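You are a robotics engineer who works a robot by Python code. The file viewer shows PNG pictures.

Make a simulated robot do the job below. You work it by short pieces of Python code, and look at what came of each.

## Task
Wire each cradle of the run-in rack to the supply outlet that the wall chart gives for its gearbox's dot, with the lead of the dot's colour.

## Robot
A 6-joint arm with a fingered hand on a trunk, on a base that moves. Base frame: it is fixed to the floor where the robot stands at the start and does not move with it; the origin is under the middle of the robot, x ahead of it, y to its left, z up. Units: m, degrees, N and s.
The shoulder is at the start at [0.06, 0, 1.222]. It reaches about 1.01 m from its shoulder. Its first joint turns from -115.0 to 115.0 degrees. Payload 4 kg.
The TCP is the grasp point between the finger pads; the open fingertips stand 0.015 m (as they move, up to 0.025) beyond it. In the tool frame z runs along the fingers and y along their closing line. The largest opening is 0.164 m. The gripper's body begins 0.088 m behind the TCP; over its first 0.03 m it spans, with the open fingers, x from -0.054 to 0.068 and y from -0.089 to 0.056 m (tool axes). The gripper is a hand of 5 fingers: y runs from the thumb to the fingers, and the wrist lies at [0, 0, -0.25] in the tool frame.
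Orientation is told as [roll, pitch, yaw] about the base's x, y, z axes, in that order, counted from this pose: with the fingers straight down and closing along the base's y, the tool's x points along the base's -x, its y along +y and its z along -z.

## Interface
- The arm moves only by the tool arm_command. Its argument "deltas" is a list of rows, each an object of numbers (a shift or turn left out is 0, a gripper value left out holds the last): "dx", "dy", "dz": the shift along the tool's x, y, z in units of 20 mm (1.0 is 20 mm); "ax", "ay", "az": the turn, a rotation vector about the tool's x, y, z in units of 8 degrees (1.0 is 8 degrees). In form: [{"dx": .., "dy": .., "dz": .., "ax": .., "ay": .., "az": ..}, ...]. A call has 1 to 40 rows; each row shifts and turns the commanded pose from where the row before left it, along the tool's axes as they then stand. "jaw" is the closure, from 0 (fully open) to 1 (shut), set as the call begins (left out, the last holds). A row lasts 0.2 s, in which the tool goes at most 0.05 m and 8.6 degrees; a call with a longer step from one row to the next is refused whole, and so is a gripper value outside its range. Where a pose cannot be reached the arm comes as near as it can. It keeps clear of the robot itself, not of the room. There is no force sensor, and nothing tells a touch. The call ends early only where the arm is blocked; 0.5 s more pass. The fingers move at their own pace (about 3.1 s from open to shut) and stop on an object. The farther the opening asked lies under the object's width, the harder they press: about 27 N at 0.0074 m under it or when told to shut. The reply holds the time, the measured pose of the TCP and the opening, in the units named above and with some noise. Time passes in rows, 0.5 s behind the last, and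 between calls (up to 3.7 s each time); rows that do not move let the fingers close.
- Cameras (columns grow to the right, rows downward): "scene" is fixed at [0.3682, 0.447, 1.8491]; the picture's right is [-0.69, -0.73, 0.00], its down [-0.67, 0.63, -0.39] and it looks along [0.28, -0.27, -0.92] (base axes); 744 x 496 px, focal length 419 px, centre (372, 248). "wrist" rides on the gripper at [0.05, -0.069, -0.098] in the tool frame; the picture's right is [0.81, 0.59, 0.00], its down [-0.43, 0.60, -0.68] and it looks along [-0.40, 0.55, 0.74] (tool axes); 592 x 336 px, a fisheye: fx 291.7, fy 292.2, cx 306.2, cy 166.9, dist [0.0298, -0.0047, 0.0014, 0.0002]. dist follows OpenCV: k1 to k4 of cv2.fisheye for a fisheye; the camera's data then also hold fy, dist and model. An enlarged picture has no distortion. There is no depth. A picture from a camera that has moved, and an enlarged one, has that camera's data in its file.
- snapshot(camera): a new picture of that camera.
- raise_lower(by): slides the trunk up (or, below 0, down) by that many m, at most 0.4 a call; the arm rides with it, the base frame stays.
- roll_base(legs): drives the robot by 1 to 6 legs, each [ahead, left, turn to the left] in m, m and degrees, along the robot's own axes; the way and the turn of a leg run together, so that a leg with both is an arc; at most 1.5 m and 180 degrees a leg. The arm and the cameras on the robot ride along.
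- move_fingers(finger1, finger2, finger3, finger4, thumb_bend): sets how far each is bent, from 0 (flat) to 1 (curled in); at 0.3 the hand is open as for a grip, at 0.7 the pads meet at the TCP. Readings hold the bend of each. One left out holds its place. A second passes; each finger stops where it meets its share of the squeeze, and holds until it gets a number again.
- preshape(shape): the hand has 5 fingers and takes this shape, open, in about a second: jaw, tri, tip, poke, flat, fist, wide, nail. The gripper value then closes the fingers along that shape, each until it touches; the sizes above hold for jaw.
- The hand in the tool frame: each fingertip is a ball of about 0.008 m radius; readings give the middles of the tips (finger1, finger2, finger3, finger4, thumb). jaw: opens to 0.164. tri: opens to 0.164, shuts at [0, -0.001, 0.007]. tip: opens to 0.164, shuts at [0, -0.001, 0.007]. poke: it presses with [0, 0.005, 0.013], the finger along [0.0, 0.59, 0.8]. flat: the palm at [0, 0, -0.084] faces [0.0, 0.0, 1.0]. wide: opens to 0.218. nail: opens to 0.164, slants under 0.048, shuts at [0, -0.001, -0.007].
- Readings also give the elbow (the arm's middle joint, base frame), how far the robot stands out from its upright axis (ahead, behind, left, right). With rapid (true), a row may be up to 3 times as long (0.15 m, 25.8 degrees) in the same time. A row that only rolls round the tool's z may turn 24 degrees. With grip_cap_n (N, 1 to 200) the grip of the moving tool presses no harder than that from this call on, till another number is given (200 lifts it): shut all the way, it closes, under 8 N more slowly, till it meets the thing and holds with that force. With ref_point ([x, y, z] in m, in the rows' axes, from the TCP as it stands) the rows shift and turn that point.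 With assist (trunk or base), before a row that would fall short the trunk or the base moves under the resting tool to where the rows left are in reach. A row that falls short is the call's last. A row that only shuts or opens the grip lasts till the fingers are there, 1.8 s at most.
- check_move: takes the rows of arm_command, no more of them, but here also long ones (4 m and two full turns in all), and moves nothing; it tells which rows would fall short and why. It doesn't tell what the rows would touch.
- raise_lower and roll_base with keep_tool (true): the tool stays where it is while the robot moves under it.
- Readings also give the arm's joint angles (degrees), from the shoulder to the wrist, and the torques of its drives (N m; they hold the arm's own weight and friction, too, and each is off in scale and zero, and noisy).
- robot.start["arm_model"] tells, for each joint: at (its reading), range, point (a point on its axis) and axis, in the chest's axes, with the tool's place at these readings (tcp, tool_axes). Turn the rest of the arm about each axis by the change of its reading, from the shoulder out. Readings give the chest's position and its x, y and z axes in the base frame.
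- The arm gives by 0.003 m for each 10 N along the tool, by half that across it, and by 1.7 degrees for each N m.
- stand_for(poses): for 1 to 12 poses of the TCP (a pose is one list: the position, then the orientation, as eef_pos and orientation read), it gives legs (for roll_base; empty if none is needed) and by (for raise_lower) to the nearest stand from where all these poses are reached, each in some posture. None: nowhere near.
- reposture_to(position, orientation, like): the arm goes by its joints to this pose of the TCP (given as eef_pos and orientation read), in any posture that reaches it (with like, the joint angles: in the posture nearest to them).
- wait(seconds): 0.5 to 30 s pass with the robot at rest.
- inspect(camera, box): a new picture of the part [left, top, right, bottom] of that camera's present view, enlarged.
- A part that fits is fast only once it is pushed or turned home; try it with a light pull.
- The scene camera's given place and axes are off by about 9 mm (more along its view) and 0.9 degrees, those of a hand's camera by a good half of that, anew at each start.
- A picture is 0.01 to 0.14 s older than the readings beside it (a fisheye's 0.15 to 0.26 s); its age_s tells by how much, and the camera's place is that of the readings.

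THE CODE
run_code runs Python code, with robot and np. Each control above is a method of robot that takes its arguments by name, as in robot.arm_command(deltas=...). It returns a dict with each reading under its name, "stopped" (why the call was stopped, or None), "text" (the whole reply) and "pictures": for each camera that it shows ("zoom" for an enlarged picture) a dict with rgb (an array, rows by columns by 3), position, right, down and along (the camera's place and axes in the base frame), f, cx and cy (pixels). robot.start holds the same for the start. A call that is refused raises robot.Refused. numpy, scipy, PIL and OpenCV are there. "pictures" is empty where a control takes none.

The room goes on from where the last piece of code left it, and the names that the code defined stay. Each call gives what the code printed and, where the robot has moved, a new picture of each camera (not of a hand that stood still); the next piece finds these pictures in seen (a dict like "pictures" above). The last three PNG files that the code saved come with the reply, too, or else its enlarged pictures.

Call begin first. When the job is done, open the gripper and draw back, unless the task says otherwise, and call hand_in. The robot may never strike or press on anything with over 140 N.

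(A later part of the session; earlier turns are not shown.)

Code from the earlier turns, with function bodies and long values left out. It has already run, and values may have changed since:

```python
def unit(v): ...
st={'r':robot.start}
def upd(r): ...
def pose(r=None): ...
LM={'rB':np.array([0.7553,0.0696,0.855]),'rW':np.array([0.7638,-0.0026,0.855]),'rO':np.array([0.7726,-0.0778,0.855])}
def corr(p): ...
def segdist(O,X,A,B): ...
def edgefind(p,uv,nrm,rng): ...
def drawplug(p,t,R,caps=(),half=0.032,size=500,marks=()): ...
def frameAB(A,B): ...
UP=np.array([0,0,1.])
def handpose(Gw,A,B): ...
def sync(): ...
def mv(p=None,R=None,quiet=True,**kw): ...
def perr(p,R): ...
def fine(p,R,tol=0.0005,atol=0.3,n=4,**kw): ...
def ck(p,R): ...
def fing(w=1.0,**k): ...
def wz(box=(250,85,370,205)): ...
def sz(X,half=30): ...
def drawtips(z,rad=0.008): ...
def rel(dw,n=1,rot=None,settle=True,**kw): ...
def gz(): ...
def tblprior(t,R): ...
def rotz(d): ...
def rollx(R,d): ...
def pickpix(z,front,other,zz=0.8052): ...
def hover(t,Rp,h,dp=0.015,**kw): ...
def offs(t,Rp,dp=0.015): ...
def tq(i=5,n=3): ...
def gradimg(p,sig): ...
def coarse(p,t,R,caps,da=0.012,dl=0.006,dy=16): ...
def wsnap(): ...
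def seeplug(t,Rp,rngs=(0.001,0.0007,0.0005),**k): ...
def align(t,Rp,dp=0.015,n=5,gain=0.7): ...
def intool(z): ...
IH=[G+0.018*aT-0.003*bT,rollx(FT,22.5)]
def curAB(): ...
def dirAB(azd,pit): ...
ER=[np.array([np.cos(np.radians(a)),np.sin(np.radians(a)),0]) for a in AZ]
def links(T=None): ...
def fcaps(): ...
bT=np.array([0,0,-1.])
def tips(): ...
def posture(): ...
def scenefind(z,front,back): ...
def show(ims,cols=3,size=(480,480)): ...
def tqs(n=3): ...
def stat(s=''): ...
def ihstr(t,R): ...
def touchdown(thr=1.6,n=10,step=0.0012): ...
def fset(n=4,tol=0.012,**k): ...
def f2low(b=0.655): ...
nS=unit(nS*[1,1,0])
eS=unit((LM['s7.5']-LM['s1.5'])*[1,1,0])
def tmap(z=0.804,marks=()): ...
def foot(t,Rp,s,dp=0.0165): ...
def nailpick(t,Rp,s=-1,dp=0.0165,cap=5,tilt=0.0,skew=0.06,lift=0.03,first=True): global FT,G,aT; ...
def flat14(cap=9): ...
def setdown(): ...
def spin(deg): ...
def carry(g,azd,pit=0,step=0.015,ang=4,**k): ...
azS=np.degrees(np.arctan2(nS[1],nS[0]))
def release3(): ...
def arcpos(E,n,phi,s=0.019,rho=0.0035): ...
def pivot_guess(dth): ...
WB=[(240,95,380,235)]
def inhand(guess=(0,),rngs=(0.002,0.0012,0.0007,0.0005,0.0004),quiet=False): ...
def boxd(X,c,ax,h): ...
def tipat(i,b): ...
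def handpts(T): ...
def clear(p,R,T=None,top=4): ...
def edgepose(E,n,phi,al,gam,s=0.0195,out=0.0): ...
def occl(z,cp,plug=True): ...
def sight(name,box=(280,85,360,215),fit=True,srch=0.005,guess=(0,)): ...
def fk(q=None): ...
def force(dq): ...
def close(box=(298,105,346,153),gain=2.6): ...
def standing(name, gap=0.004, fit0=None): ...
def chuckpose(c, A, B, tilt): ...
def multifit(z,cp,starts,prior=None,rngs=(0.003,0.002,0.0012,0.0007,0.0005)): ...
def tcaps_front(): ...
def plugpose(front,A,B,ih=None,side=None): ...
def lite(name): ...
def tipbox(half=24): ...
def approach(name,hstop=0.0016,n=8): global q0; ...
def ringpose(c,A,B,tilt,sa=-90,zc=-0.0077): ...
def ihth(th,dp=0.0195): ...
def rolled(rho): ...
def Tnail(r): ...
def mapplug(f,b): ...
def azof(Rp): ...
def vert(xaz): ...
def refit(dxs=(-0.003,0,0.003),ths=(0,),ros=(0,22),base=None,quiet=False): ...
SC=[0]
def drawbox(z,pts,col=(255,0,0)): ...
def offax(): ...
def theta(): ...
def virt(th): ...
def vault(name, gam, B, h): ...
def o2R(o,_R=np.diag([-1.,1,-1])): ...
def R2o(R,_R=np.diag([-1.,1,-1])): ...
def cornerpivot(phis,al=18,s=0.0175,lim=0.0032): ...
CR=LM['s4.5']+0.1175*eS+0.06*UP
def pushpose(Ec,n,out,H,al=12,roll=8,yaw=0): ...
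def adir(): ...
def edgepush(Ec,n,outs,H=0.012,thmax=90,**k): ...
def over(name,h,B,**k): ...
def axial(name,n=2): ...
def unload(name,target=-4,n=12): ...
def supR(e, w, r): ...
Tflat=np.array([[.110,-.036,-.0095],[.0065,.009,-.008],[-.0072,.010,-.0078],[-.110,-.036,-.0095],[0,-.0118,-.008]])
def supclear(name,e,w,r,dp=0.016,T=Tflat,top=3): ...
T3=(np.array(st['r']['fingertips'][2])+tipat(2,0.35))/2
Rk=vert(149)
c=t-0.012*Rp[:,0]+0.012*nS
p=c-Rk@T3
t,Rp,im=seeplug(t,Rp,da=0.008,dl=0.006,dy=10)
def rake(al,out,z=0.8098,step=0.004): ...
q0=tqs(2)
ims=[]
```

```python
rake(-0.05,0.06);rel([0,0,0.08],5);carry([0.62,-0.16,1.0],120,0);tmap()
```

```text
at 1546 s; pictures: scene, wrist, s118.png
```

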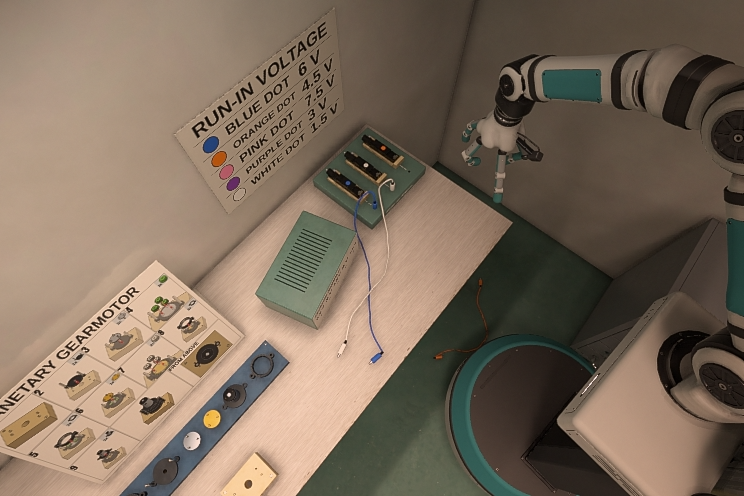

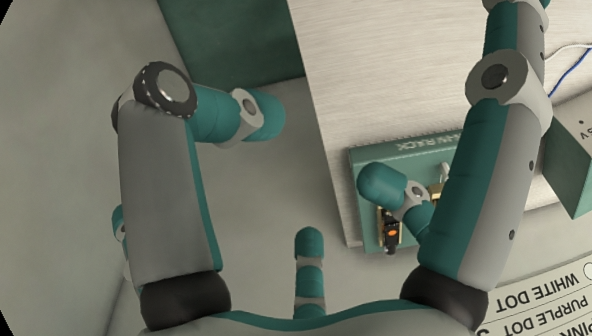

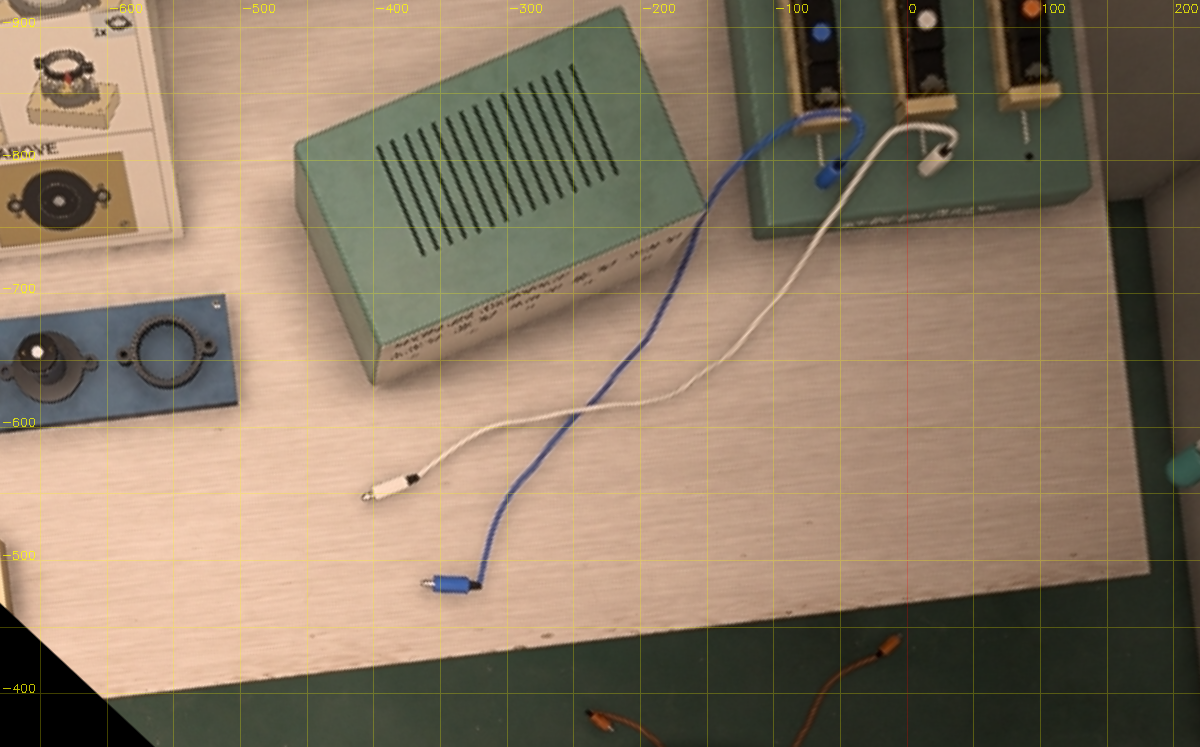

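```python
t,Rp=mapplug((374,492),(407,481));print(t,azof(Rp))
side=np.cross(Rp[:,0],UP);c=t-0.021*Rp[:,0]+0.02*side;c[2]=0.85;p=c-Rk@T3
mv([0.53,0.15,0.98],Rk);mv([p[0],p[1],0.95],Rk);mv(p,Rk);upd(robot.wait(seconds=0.5))
t,Rp,im=seeplug(t,Rp,da=0.008,dl=0.006,dy=10);print(t,azof(Rp));ims=[im]
side=np.cross(Rp[:,0],UP);c=t-0.021*Rp[:,0]+0.018*side;c[2]=0.825;mv(c-Rk@T3,Rk,step=0.008);c[2]=0.8112;mv(c-Rk@T3,Rk,step=0.003);upd(robot.wait(seconds=0.5));ims.append(wz((240,140,400,300))['rgb'])
rel(-0.02*side,6);ims.append(wz((240,140,400,300))['rgb'])
rel(0.006*side,2);rel([0,0,0.03],3)
t,Rp,im=seeplug(t-0.01*side,Rp,da=0.008,dl=0.008,dy=24);print(t,azof(Rp));ims.append(im);show(ims,cols=4,size=(440,440))
```

```text
[0.551  0.3995 0.8052] 108.43494882292198
[0.548  0.3978 0.8074] 111.73244843872082
[0.5303 0.3906 0.8052] 116.31667262799476
at 1561 s; pictures: scene, wrist, s119.png
```

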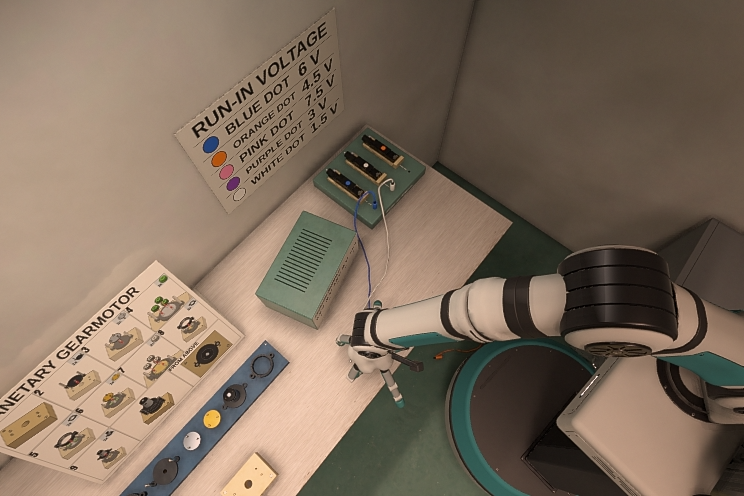

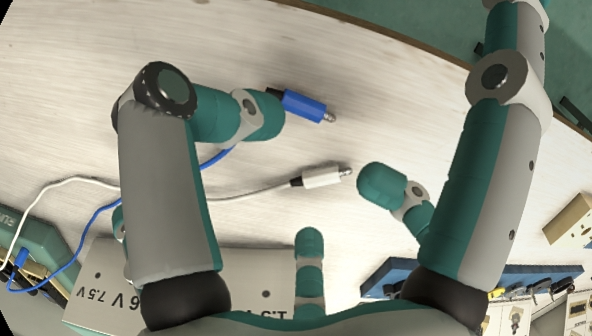

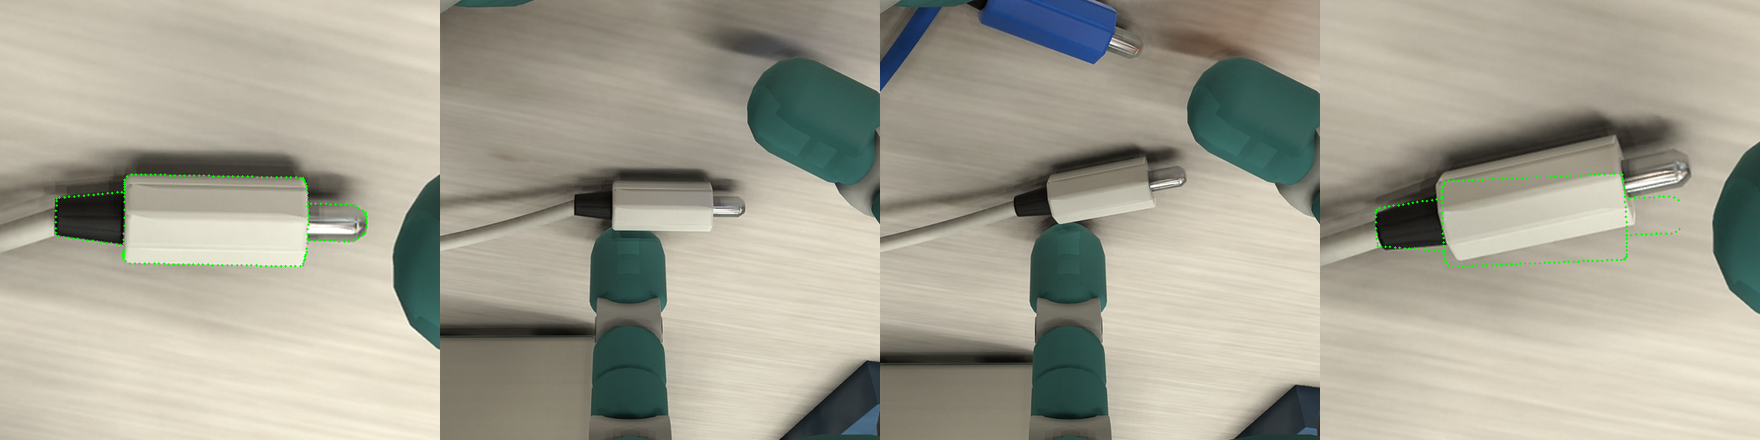

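```python
A_=np.array([np.cos(np.radians(128)),np.sin(np.radians(128)),0]);t,Rp,im=seeplug(t-0.005*side,rollx(frameAB(A_,UP),22.5),da=0.004,dl=0.004,dy=6);print(t,azof(Rp));ims=[im]
rel([-0.02,0,0.09],5);upd(robot.arm_command(deltas=[{}]*6,jaw=0.75,grip_cap_n=200))
aT=unit([-1,0.33,0]);FT=frameAB(aT,bT);G=np.array([0,-0.0035,-0.007]);g=t-0.0175*Rp[:,0];g[2]=0.808
p,R=handpose(g,Rp[:,0],UP);print('xaz',azof(R),clear(p,R,Tnail(0.025),8))
mv([g[0],g[1],0.97],vert(190));print(st['r']['joint angles']);mv([g[0],g[1],0.97],vert(250));print(st['r']['joint angles'])
hover(t,Rp,0.95,dp=0.0175);hover(t,Rp,0.87,dp=0.0175);hover(t,Rp,0.835,dp=0.0175);print(st['r']['joint angles'],clear(*pose()))
t,Rp,im=seeplug(t,Rp,da=0.005,dl=0.004,dy=6);print(t,azof(Rp));ims.append(im);show(ims,cols=2,size=(600,600))
```

```text
[0.5217 0.3863 0.8073] 129.63845267082388
xaz -68.62449608412354 [('f3-table', -3.4), ('f2-table', -3.3), ('th-table', -2.8), ('f4-table', 0.4), ('f1-table', 1.0), ('cam-supply', 2.9), ('th-supply', 30.6), ('palm-supply', 47.2)]
[-38.2, 42.2, 0.0, 88.5, 0.0, 49.0, -62.0]
[-38.1, 42.6, 0.0, 88.0, -0.1, 49.7, -122.0]
[-38.3, 57.8, 0.0, 84.7, 0.6, 37.6, -163.7] [('cam-supply', 13.6), ('th-table', 23.3), ('f2-table', 23.9), ('f3-table', 24.5)]
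[0.5216 0.386  0.8069] 129.70190232224536
at 1577 s; pictures: scene, wrist, s120.png
```

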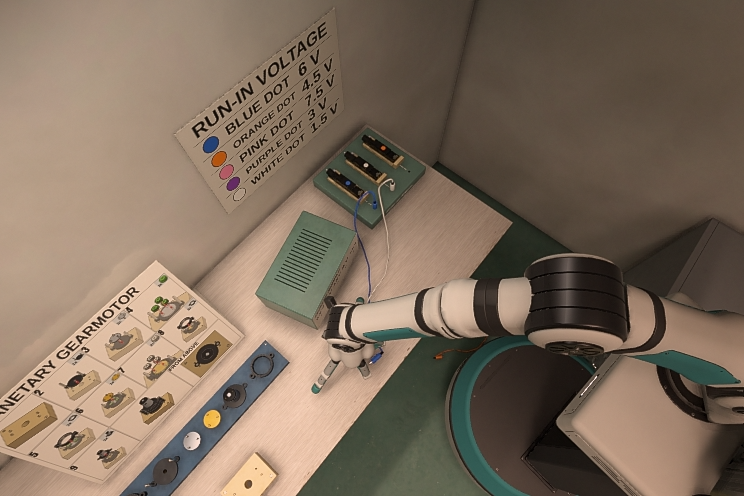

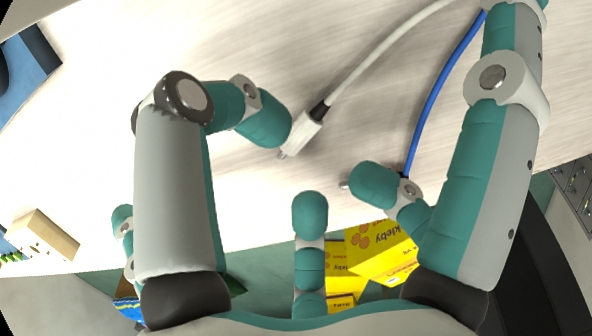

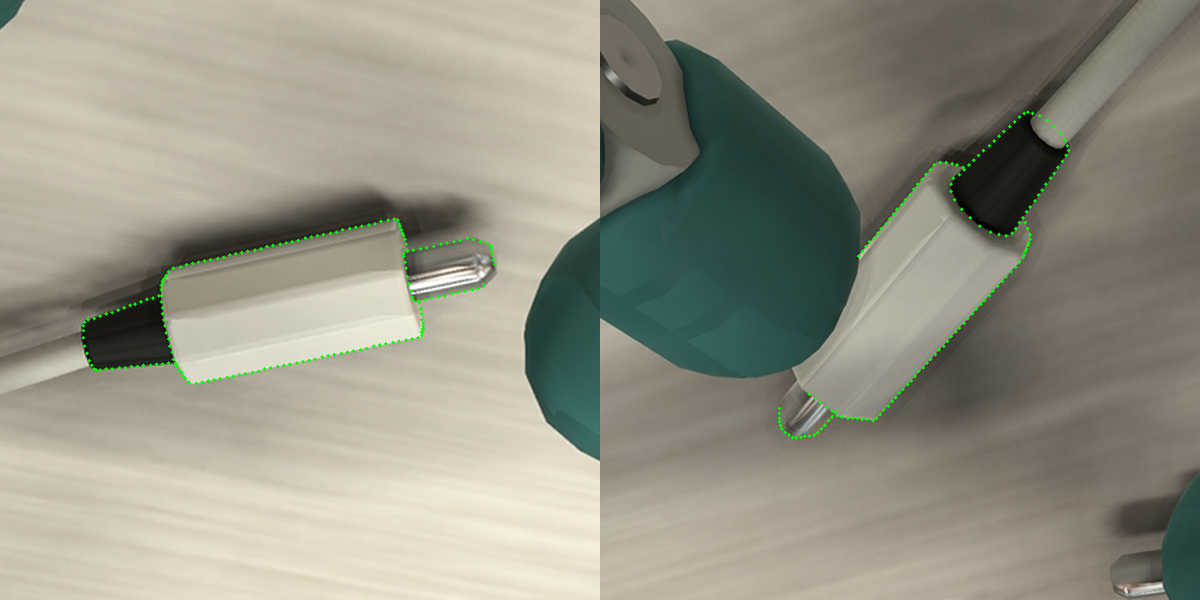

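```python
upd(robot.arm_command(deltas=[{}]*4,jaw=0.8,grip_cap_n=200))
hover(t,Rp,0.822,dp=0.0175);t,Rp,im=align(t,Rp,dp=0.0175,n=3);ims=[im]
rel([0,0,0.8115-gz()[2]],3);touchdown(thr=1.3);ims.append(wz((250,95,390,235))['rgb'])
upd(robot.arm_command(deltas=[{}]*6,jaw=1.0,grip_cap_n=5));print('opening',st['r']['opening'])
rel([0,0,0.014],2);stat()
aT=np.array([-1.,0,0]);FT=frameAB(aT,bT);G=np.array([0,-0.002,-0.0075]);WB[0]=(245,95,385,235)
ims.append(refit(dxs=(-0.003,0,0.003),base=(G+0.016*aT,rollx(FT,22.5))));show(ims,size=(590,590))
```

```text
off [ 0.2 -0.6 -0.3] [0.5338 0.372  0.8221]
[0.5334 0.3728 0.8105] [ 0.23  0.03 -0.08  0.2  -0.04 -0.01  0.01] [-10.8, -7.8, -7.2, -9.1, -9.0]
[0.5335 0.3721 0.8093] [ 0.33  0.16  0.12  0.    0.01 -0.02  0.04] [-10.8, -7.8, -7.2, -9.1, -7.6]
[0.5335 0.3721 0.8093] [ 0.16 -0.1   0.03 -0.14  0.   -0.03 -0.01] [-10.8, -7.8, -7.2, -9.1, -7.6]
[0.5341 0.3723 0.807 ] [ 0.08  0.53 -0.09  0.24  0.02 -0.16 -0.01] [-10.8, -7.5, -7.1, -9.1, -6.7]
[0.5335 0.373  0.8071] [ 0.13  2.12 -0.29  0.95  0.01  0.2  -0.02] [-10.8, -7.9, -7.8, -9.1, -8.6]
opening 0.0132
 [0.5334 0.3716 0.8184] [0.72, -26.66, -0.73, -5.1, 0.05, -0.11, -0.2] bend [0.22, 0.73, 0.73, 0.17, 0.61] [[95.0, -31.5, 2.8], [8.0, 11.5, -7.5], [-7.8, 11.9, -7.6], [-98.0, -32.1, -1.1], [0.5, -13.1, -7.8]]
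front [-16.7  -1.3  -7.4] tip [-25.7  -1.1  -7.4] axis [-1.     0.029  0.003] theta 0.2 | grip from front 16.8 axis off [0.  0.2 0. ] sc 4.3
at 1596 s; pictures: scene, wrist, s121.png
```

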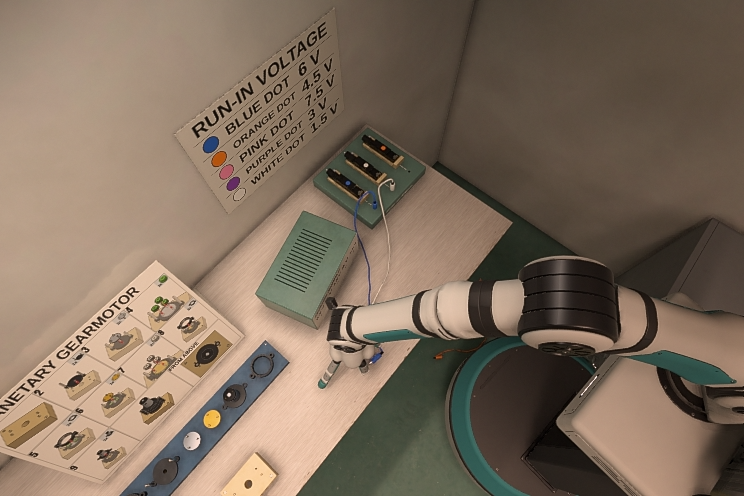

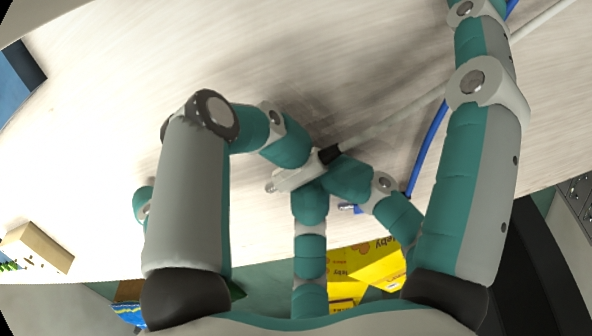

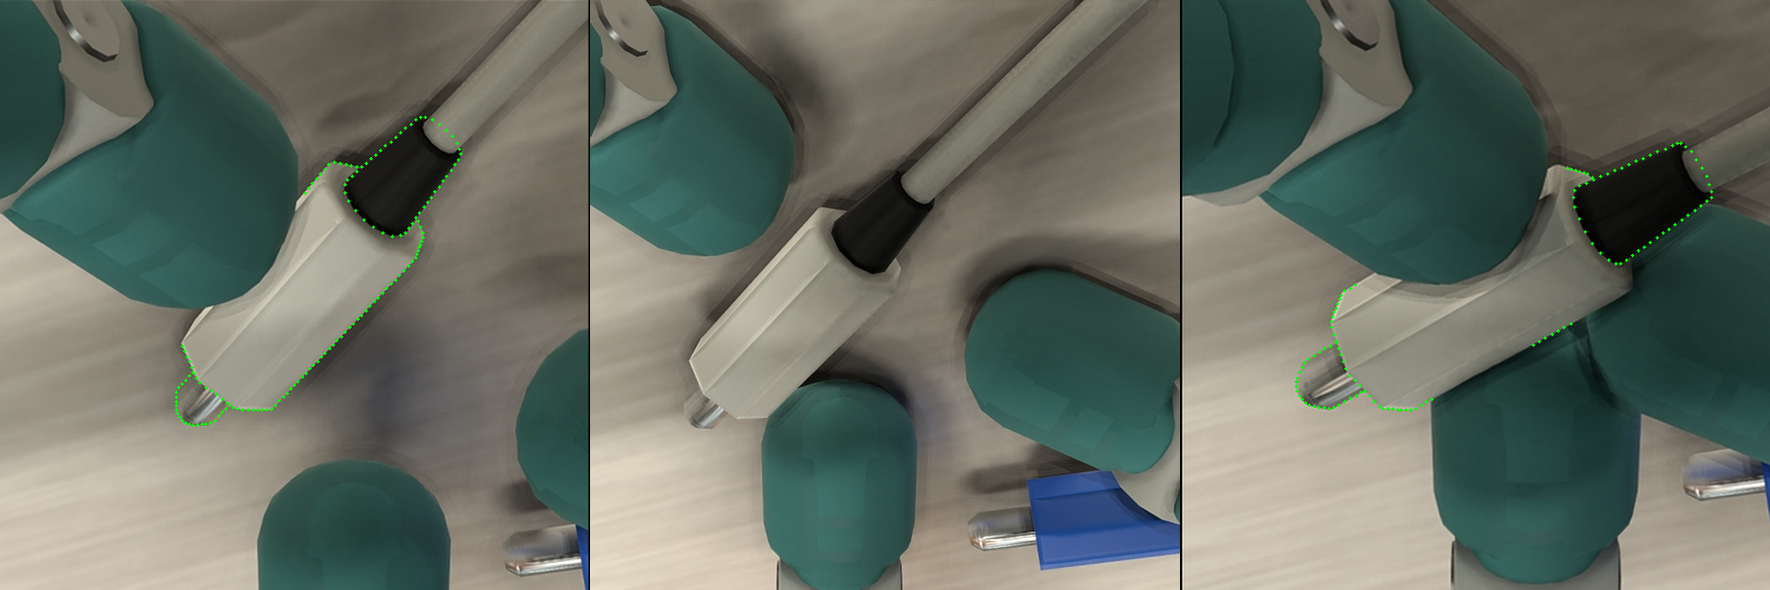

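```python
CL=LM['s4.5']-0.1175*eS+0.06*UP
def cornerpivot(Ep,n,phis,al=20,s=0.0168,lim=0.0034):
    ims=[];az=np.degrees(np.arctan2(n[1],n[0]))
    for phi in phis:
        r=carry(arcpos(Ep,n,phi,s=s,rho=0.003),az,al,step=0.001);f=force(tqs(1)-q0);print(phi,np.round(f,1),st['r']['opening'],end=' ');ims.append(refit(dxs=(0,),ths=(0,7),ros=(0,)))
        if np.linalg.norm(offax())>lim or SC[0]<3.0 or np.linalg.norm(f)>5 or r['stopped']: print('stop');break
    tips();return ims
EL=CL-0.0042*nS;azL=azS-90
for phi in (20,45,64): print(phi,clear(*handpose(arcpos(EL,-eS,phi,s=0.0168,rho=0.003),*dirAB(azL,20))))
rel([0,0,0.05],4);carry([0.56,0.37,0.95],110,5)
g=arcpos(EL,-eS,20,s=0.0168,rho=0.003);print(ck(*handpose(g+[0,0,0.03],*dirAB(azL,20))))
carry(g+[0,0,0.03]+0.02*nS,azL,20);print(st['r']['joint angles']);im0=refit(dxs=(0,),ros=(0,))
carry(g+[0,0,0.02],azL,20,step=0.005);carry(g+[0,0,0.006],azL,20,step=0.004);q0=tqs(3);im=refit(dxs=(0,),ros=(0,22))
z=corr(wz(WB[0]));im2=drawbox(z,[(CL,CL+0.024*eS),(CL,CL-0.024*nS),(CL,CL-0.024*UP)]);show([im0,im,im2],size=(590,590))
```

```text
20 [('f2-supply', 3.0), ('th-supply', 6.1), ('f1-supply', 10.1), ('f3-supply', 15.8)]
45 [('f2-supply', 1.3), ('f1-supply', 3.3), ('th-supply', 3.3), ('f3-supply', 13.2)]
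64 [('f1-supply', -0.8), ('th-supply', -0.6), ('f2-supply', -0.3), ('f3-supply', 9.7)]
every row is in reach
[-43.3, 63.9, 0.0, 56.9, -20.4, 67.7, -150.1]
front [-17.   -1.6  -7.4] tip [-26.   -1.5  -7.6] axis [-1.     0.01  -0.025] theta -1.4 | grip from front 17.0 axis off [-0.   0.2  0.5] sc 5.7
front [-17.   -1.5  -7.6] tip [-26.   -1.4  -8. ] axis [-0.999  0.014 -0.047] theta -2.7 | grip from front 17.0 axis off [-0.   0.3  0.7] sc 5.4
at 1607 s; pictures: scene, wrist, s122.png
```

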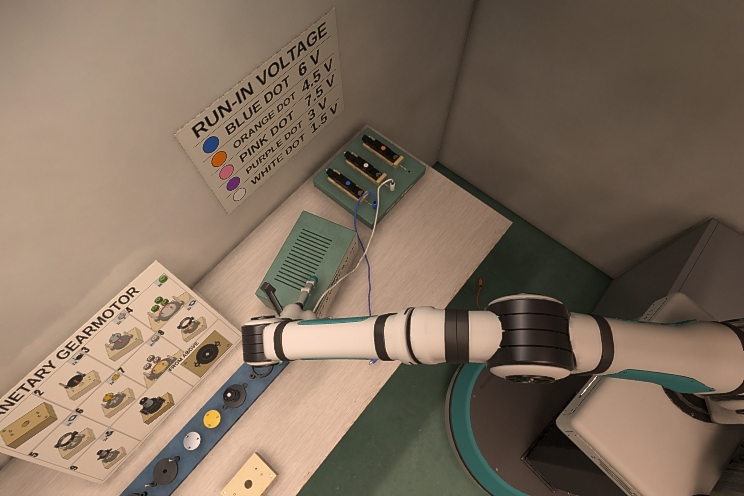

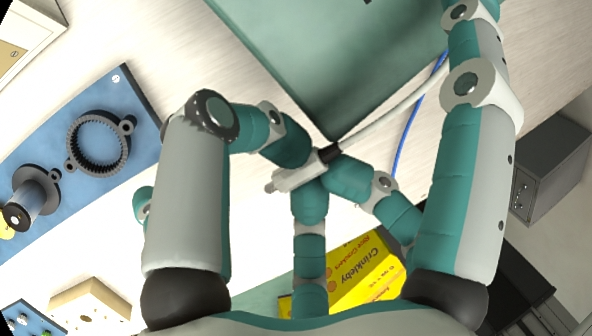

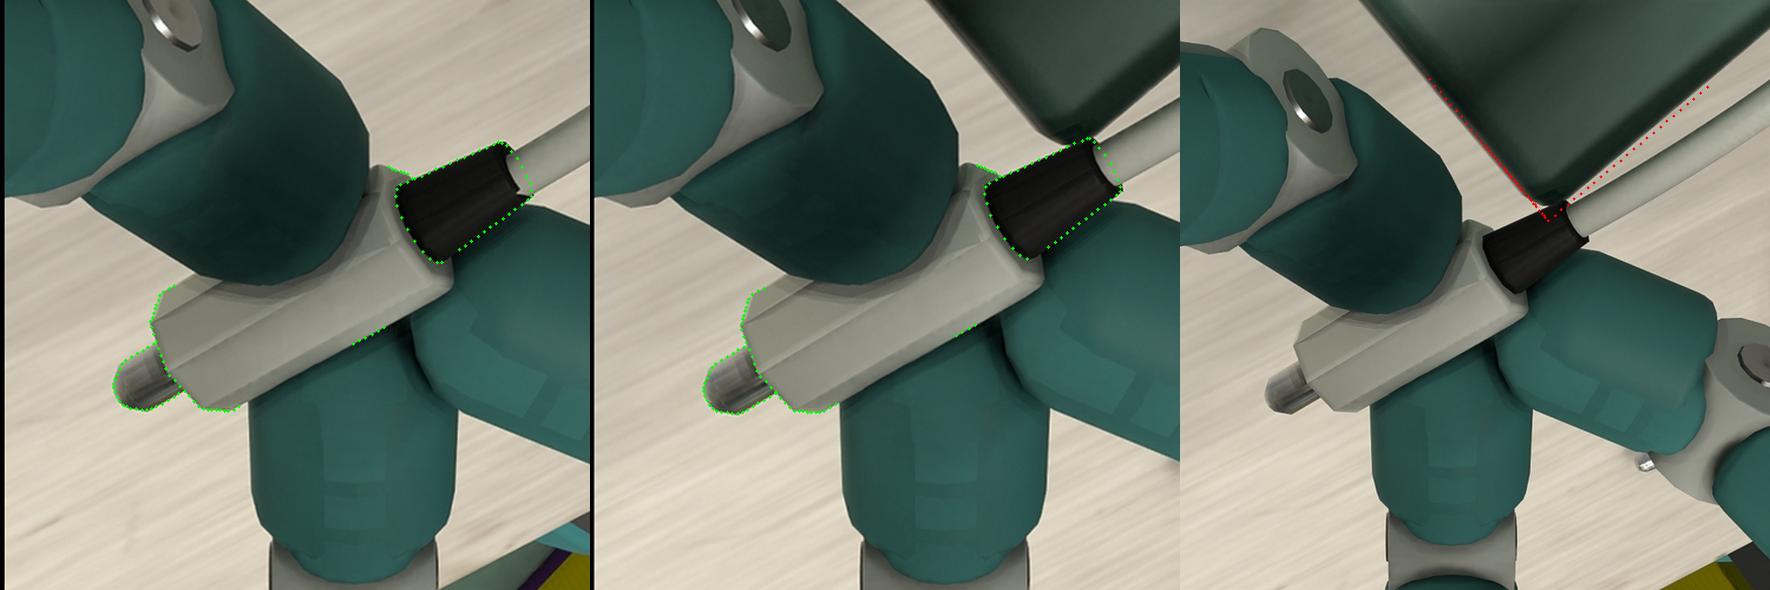

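```python
EL=CL-0.005*nS;WB[0]=(250,90,380,220)
ims=cornerpivot(EL,-eS,(20,26,32,38,44,50,56,61));show(ims,cols=4,size=(440,440))
```

```text
20 [-1.4  1.5  1.7] 0.0127 front [-17.2  -1.6  -4.8] tip [-26.1  -1.7  -3.6] axis [-0.991 -0.006  0.136] theta 7.8 | grip from front 17.4 axis off [0.  0.5 0.3] sc 4.7
26 [-0.8  1.   1.6] 0.0127 front [-17.   -1.4  -2.5] tip [-25.7  -1.4  -0.2] axis [-0.969 -0.006  0.248] theta 14.4 | grip from front 17.7 axis off [0.2 0.7 0.6] sc 4.7
32 [-0.9  1.   1.9] 0.0128 front [-16.8  -1.5  -1.8] tip [-25.3  -1.6   1. ] axis [-0.951 -0.01   0.31 ] theta 18.0 | grip from front 17.7 axis off [0.1 0.7 0.2] sc 4.8
38 [-0.3  0.9  1.3] 0.0128 front [-16.4  -1.6  -0.7] tip [-24.6  -1.7   3. ] axis [-0.913 -0.018  0.407] theta 24.0 | grip from front 17.8 axis off [-0.2  0.7 -0.4] sc 4.7
44 [-0.2  0.2  0.1] 0.013 front [-15.7  -1.4  -0.2] tip [-23.7  -1.7   4. ] axis [-0.884 -0.03   0.466] theta 27.8 | grip from front 17.3 axis off [-0.4  1.1 -0.8] sc 4.5
50 [0.  0.3 0.6] 0.0127 front [-14.9  -2.1   0.7] tip [-22.3  -2.6   5.9] axis [-0.816 -0.049  0.576] theta 35.2 | grip from front 16.9 axis off [-1.1  0.7 -1.5] sc 5.0
56 [-0.   0.1 -0.2] 0.0126 front [-15.   -2.3   0.5] tip [-22.3  -2.7   5.7] axis [-0.818 -0.054  0.572] theta 34.9 | grip from front 16.9 axis off [-1.2  0.6 -1.6] sc 4.9
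61 [-0.7  0.4  0.2] 0.013 front [-15.   -2.7   0.8] tip [-22.1  -3.3   6.2] axis [-0.797 -0.065  0.6  ] theta 36.9 | grip from front 17.0 axis off [-1.4  0.4 -1.9] sc 5.1
bend [0.23, 0.73, 0.73, 0.17, 0.61] [[94.2, -30.2, 2.7], [8.2, 9.1, -7.5], [-7.6, 10.7, -8.5], [-98.0, -32.1, -1.1], [0.1, -14.3, -7.6]]
at 1621 s; pictures: scene, wrist, s123.png
```

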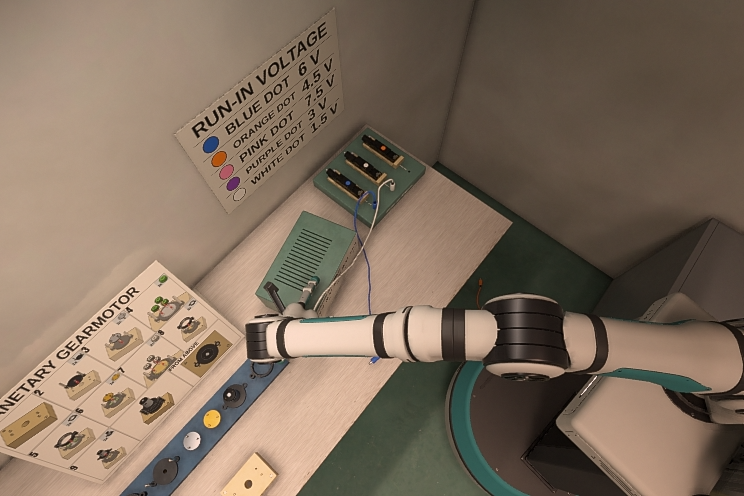

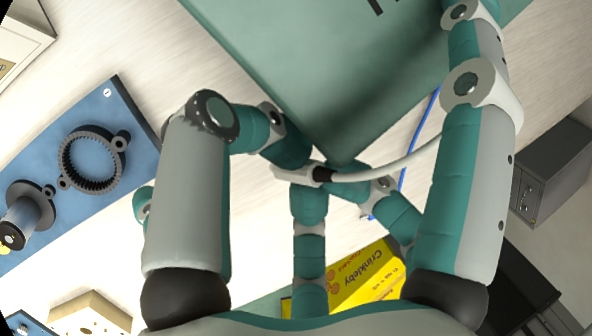

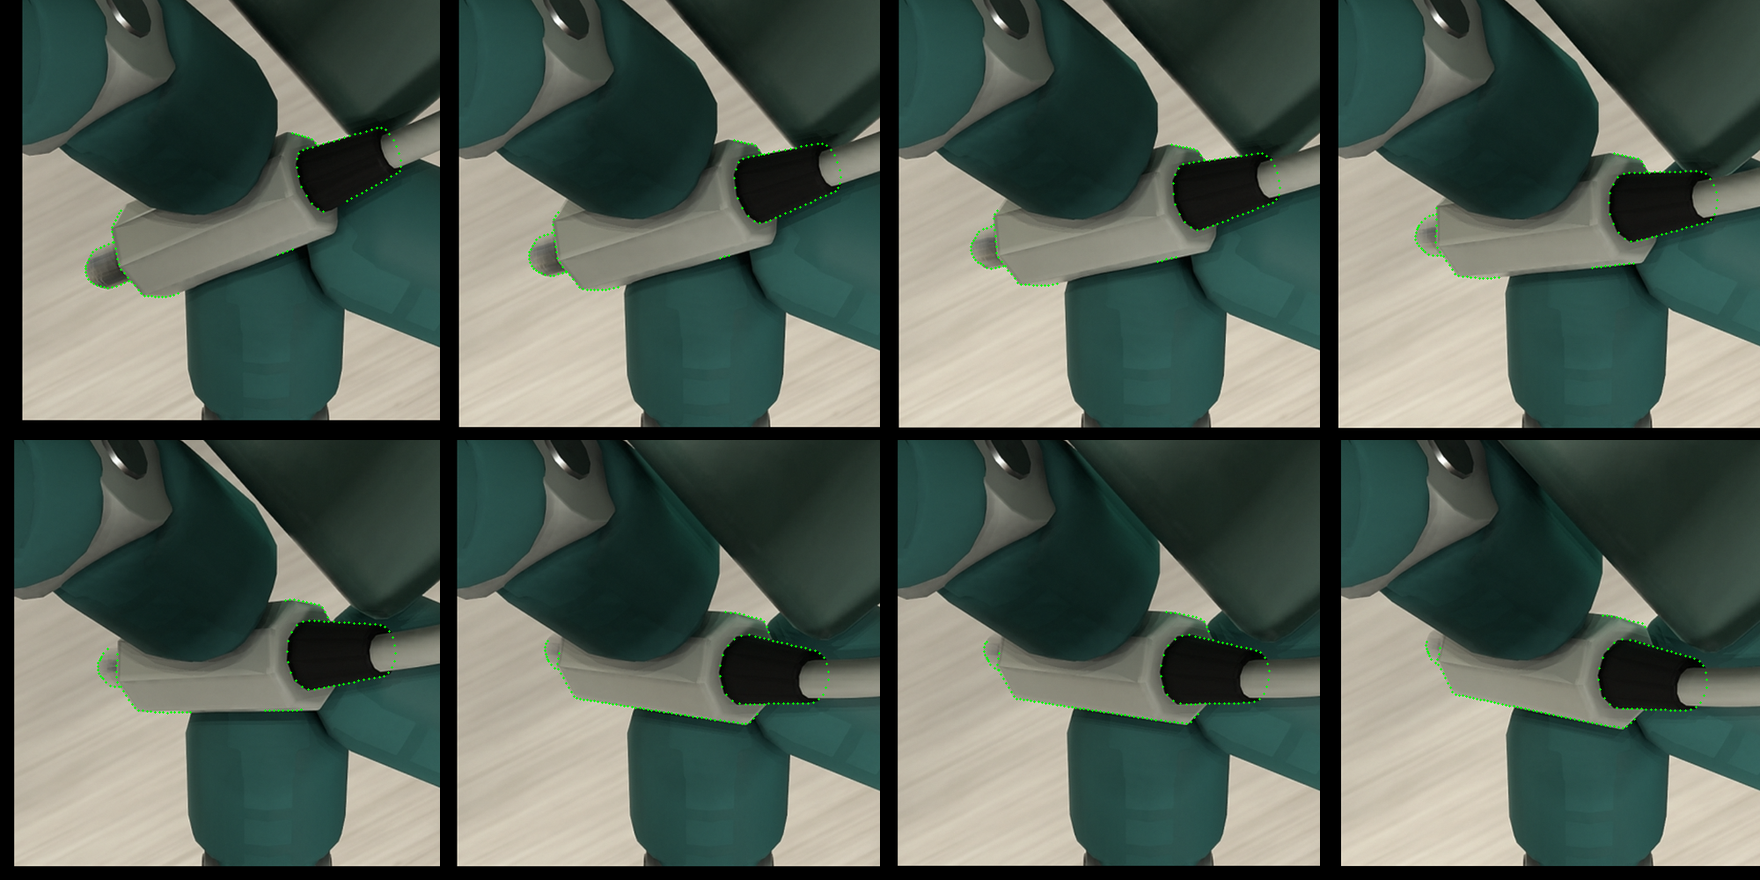

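```python
rel(-0.008*eS,4);rel([0,0,0.035]-0.008*eS,5);im0=refit(dxs=(0,),ros=(0,))
Ec=CR-0.0135*eS
for roll in (8,-8):
  for out,H in ((0.022,0.0125),(0.014,0.0135),(0.008,0.0165)):
    p,R=pushpose(Ec,nS,out,H,roll=roll,yaw=-18);print(roll,out,'thumb z %.2f'%(R@ER[4])[2],clear(p,R,top=4),'tip rel',np.round(1000*np.array([eS,nS,UP])@(p+R@(IH[0]+0.009*IH[1][:,0])-CR),1),'n in tool',np.round(R.T@nS,2))
show([im0],size=(500,500))
```

```text
front [-15.8  -2.1   0.8] tip [-23.4  -2.6   5.8] axis [-0.835 -0.056  0.548] theta 33.2 | grip from front 17.8 axis off [-1.   0.9 -1.4] sc 5.0
8 0.022 thumb z -0.14 [('f3-supply', 4.7), ('th-supply', 18.2), ('f2-supply', 20.5), ('f4-supply', 32.9)] tip rel [-8.5  2.5 -5.3] n in tool [ 0.93 -0.33  0.15]
8 0.014 thumb z -0.14 [('f3-supply', 3.9), ('th-supply', 11.7), ('f2-supply', 14.7), ('f4-supply', 33.0)] tip rel [-8.5 -5.5 -4.3] n in tool [ 0.93 -0.33  0.15]
8 0.008 thumb z -0.14 [('f3-supply', 6.8), ('th-supply', 9.4), ('f2-supply', 13.3), ('f4-supply', 33.1)] tip rel [ -8.5 -11.5  -1.3] n in tool [ 0.93 -0.33  0.15]
-8 0.022 thumb z 0.14 [('f3-supply', -1.2), ('th-supply', 19.1), ('f2-supply', 19.5), ('f4-supply', 31.0)] tip rel [-5.   3.6 -5.1] n in tool [ 0.93 -0.28  0.24]
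-8 0.014 thumb z 0.14 [('f3-supply', -0.2), ('f2-supply', 13.1), ('th-supply', 13.2), ('f4-supply', 31.3)] tip rel [-5.  -4.4 -4.1] n in tool [ 0.93 -0.28  0.24]
-8 0.008 thumb z 0.14 [('f3-supply', 2.8), ('f2-supply', 11.0), ('th-supply', 11.8), ('f4-supply', 32.2)] tip rel [ -5.  -10.4  -1.1] n in tool [ 0.93 -0.28  0.24]
at 1625 s; pictures: scene, wrist, s124.png
```

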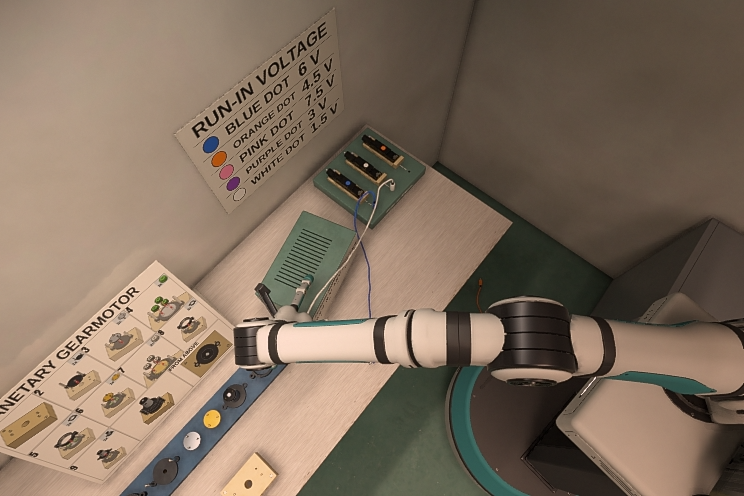

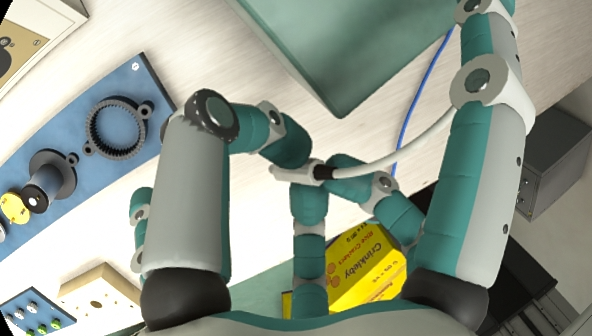

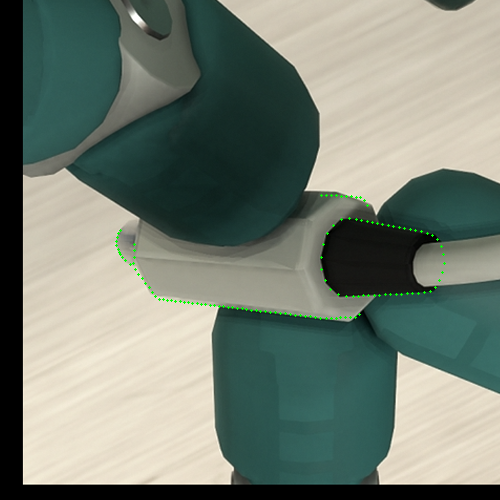

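```python
carry([0.59,0.37,0.97],105,12);carry([0.66,0.2,0.97],50,12)
kw=dict(roll=8,yaw=-18)
print(ck(*pushpose(Ec,nS,0.027,0.04,**kw)))
mv(*pushpose(Ec,nS,0.027,0.04,**kw),step=0.012,ang=4);mv(*pushpose(Ec,nS,0.025,0.0115,**kw),step=0.005);q0=tqs(3);print(st['r']['joint angles']);im=refit(dxs=(0,),ros=(0,22))
ims=edgepush(Ec,nS,(0.020,0.018,0.016),H=0.0115,thmax=60,**kw);show([im]+ims,cols=4,size=(440,440))
```

```text
every row is in reach
[-12.9, 64.0, 0.0, 57.5, 10.1, 69.3, -85.7]
front [-15.1  -3.6  -0.1] tip [-22.5  -4.2   5. ] axis [-0.826 -0.069  0.56 ] theta 34.1 | grip from front 16.7 axis off [-1.3 -0.4 -1.9] sc 5.1
0.02 [-0.1 -0.1 -0. ] 0.0128 front [-14.7  -2.8  -0. ] tip [-22.1  -3.1   5.1] axis [-0.822 -0.03   0.568] theta 34.6 | grip from front 16.4 axis off [-1.3 -0.3 -1.8] sc 5.5
0.018 [-0.6 -0.3 -0.3] 0.0122 front [-13.7  -3.7   2.5] tip [-20.2  -4.6   8.7] axis [-0.721 -0.099  0.685] theta 43.3 | grip from front 16.9 axis off [-1.5 -0.  -1.6] sc 5.8
0.016 [-1.  -0.4 -0.4] 0.0122 front [-12.4  -4.3   3.6] tip [-18.1  -5.4  10.5] axis [-0.64  -0.128  0.758] theta 49.3 | grip from front 16.6 axis off [-1.7 -0.1 -1.5] sc 6.0
bend [0.18, 0.73, 0.73, 0.19, 0.61] [[99.9, -31.8, -0.7], [7.7, 9.9, -8.7], [-7.7, 10.8, -7.7], [-99.8, -31.5, -1.3], [-0.3, -14.1, -8.0]]
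at 1643 s; pictures: scene, wrist, s125.png
```

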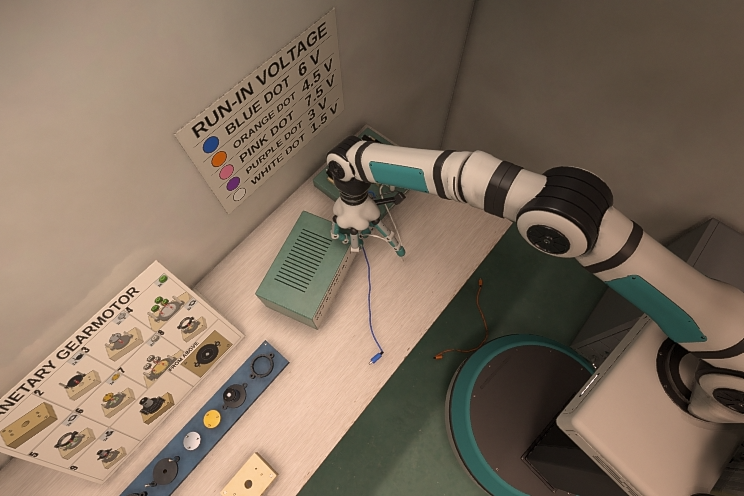

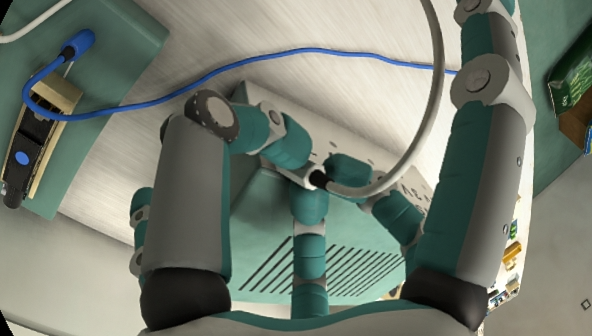

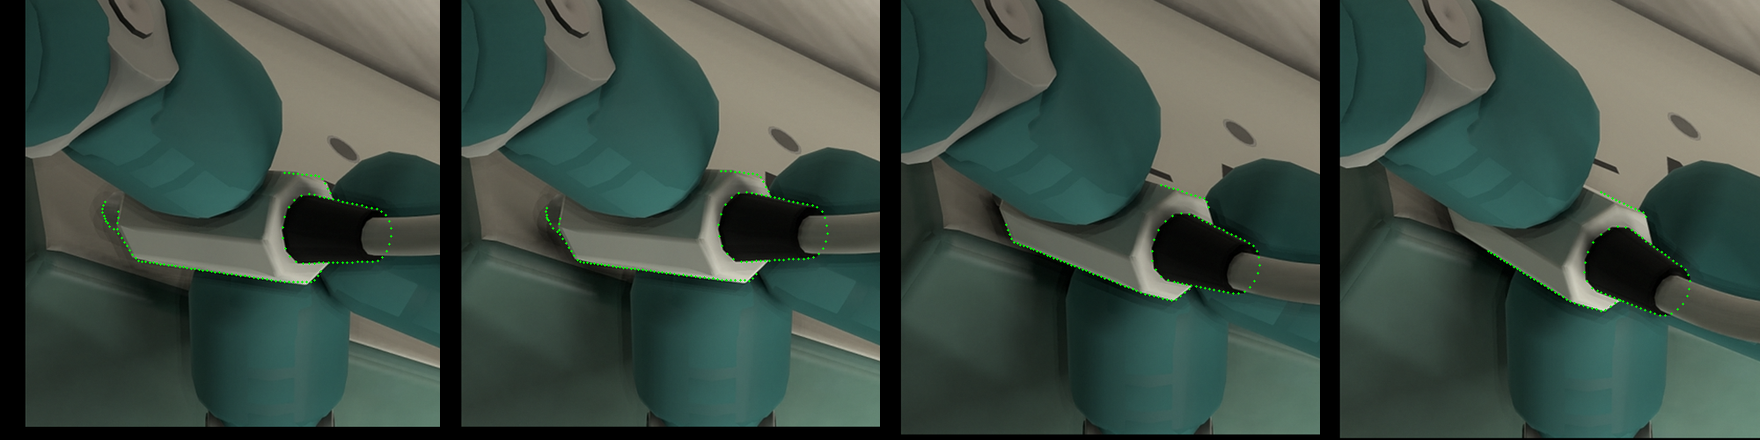

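```python
mv(*pushpose(Ec,nS,0.0175,0.012,**kw),step=0.001);mv(*pushpose(Ec,nS,0.0175,0.016,**kw),step=0.002);q0=tqs(3)
ims=edgepush(Ec,nS,(0.014,0.0125,0.011,0.0095),H=0.016,thmax=60,**kw);show(ims,cols=4,size=(440,440))
```

```text
0.014 [-0.6 -0.1 -0.6] 0.0128 front [-11.6  -4.3   4.1] tip [-16.9  -5.5  11.2] axis [-0.597 -0.134  0.791] theta 52.3 | grip from front 16.3 axis off [-1.8 -0.1 -1.4] sc 5.9
0.0125 [-0.4  0.2 -0.6] 0.0127 front [-11.1  -4.6   4.7] tip [-16.1  -6.2  12.1] axis [-0.551 -0.173  0.816] theta 54.7 | grip from front 16.5 axis off [-2.   0.3 -1.3] sc 5.8
0.011 [-1.3 -0.7  0.6] 0.0114 front [-9.1 -4.3  5.8] tip [-13.   -5.6  13.8] axis [-0.43  -0.152  0.89 ] theta 62.9 | grip from front 16.1 axis off [-2.2  0.2 -1. ] sc 5.9
stop
bend [0.24, 0.74, 0.73, 0.24, 0.61] [[92.8, -29.2, 3.5], [6.7, 9.3, -7.3], [-8.5, 10.7, -7.2], [-92.9, -30.8, 3.4], [-0.2, -14.0, -7.3]]
at 1653 s; pictures: scene, wrist, s126.png
```

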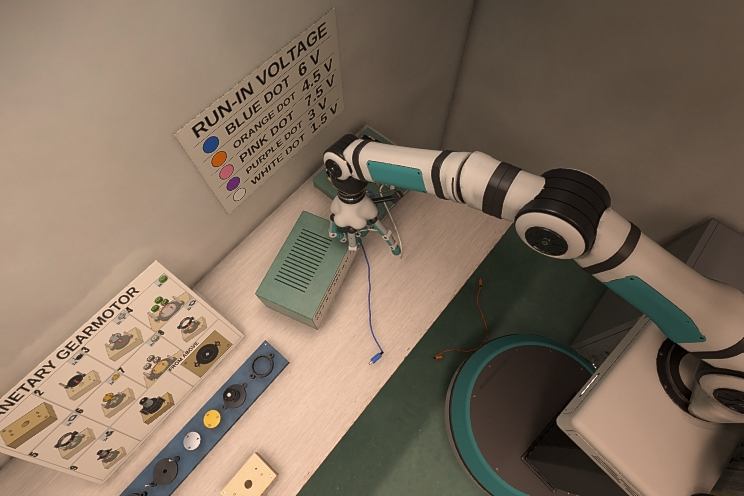

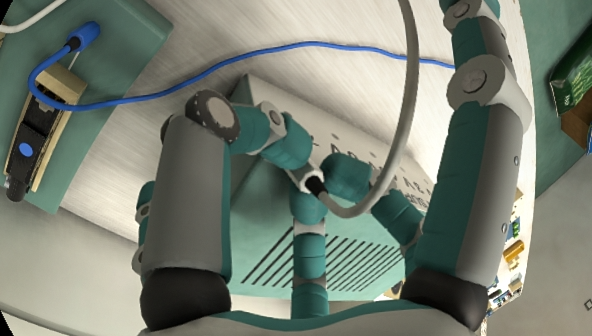

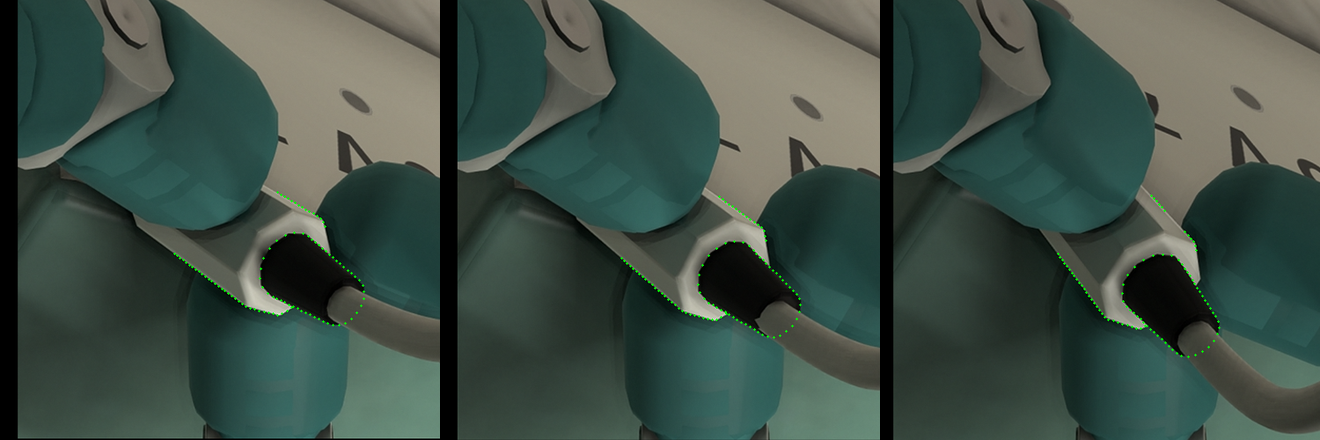

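```python
rel(0.008*nS,4);rel([0,0,0.03]+0.02*nS,5);im0=refit(dxs=(0,),ros=(0,))
upd(robot.arm_command(deltas=[{}]*4,jaw=1.0,grip_cap_n=12));print(st['r']['opening']);tips();im1=refit(dxs=(0,),ths=(0,5),ros=(0,22))
YT=np.array([0,-1.,0])
def suppose(name,gap,rho): return plugpose(LM[name]+gap*nS,-nS,rolled(rho),side=YT)
def erw(R):
    z=R[:,2];return np.round([np.degrees(np.arcsin(-z[2])),(np.degrees(np.arctan2(z[1],z[0]))-azS)%360-180,np.degrees(np.arcsin((R@YT)@unit(np.cross(z,UP))))])
for rho in (20,26,32,38,44,50,56):
    p,R=suppose('s1.5',0,rho);T=np.array(st['r']['fingertips']);T2=T.copy();T2[[0,3]]=Tflat[[0,3]]
    print(rho,erw(R),clear(p,R,T,3),clear(p,R,T2,3))
show([im0,im1],cols=2,size=(600,600))
```

```text
front [-9.8 -4.1  5.6] tip [-14.   -5.7  13.5] axis [-0.461 -0.168  0.872] theta 60.6 | grip from front 16.3 axis off [-2.3  0.6 -1.1] sc 5.9
0.0112
bend [0.26, 0.74, 0.73, 0.26, 0.62] [[89.9, -28.8, 5.4], [7.0, 9.6, -8.7], [-8.5, 10.7, -7.2], [-89.7, -28.7, 4.5], [0.4, -13.6, -8.4]]
front [-9.4 -2.2  6.7] tip [-12.8  -3.   15. ] axis [-0.377 -0.097  0.921] theta 67.1 | grip from front 16.6 axis off [-3.1  1.4 -1.1] sc 5.7
20 [ 12. -19.  17.] [('f2-table', -5.0), ('f3-supply', 4.5), ('th-supply', 6.6)] [('f2-table', -5.0), ('f3-supply', 4.5), ('th-supply', 6.6)]
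26 [ 14. -18.  23.] [('f2-table', -5.4), ('f3-supply', 4.5), ('th-supply', 6.6)] [('f2-table', -5.4), ('f3-supply', 4.5), ('th-supply', 6.6)]
32 [ 16. -17.  29.] [('f2-table', -5.3), ('f3-supply', 4.5), ('th-supply', 6.6)] [('f2-table', -5.3), ('f3-supply', 4.5), ('th-supply', 6.6)]
38 [ 18. -15.  35.] [('f2-table', -4.7), ('f3-supply', 4.5), ('th-supply', 6.6)] [('f2-table', -4.7), ('f3-supply', 4.5), ('th-supply', 6.6)]
44 [ 19. -13.  41.] [('f2-table', -3.5), ('f1-table', -0.5), ('f4-supply', 3.7)] [('f2-table', -3.5), ('f1-table', -2.8), ('f3-supply', 4.5)]
50 [ 20. -11.  47.] [('f1-table', -9.3), ('f2-table', -1.9), ('f4-supply', 3.2)] [('f1-table', -13.3), ('f2-table', -1.9), ('f3-supply', 4.5)]
56 [21. -9. 53.] [('f1-table', -17.6), ('f2-table', 0.2), ('f3-supply', 4.5)] [('f1-table', -23.2), ('f2-table', 0.2), ('f3-supply', 4.5)]
at 1657 s; pictures: scene, wrist, s127.png
```

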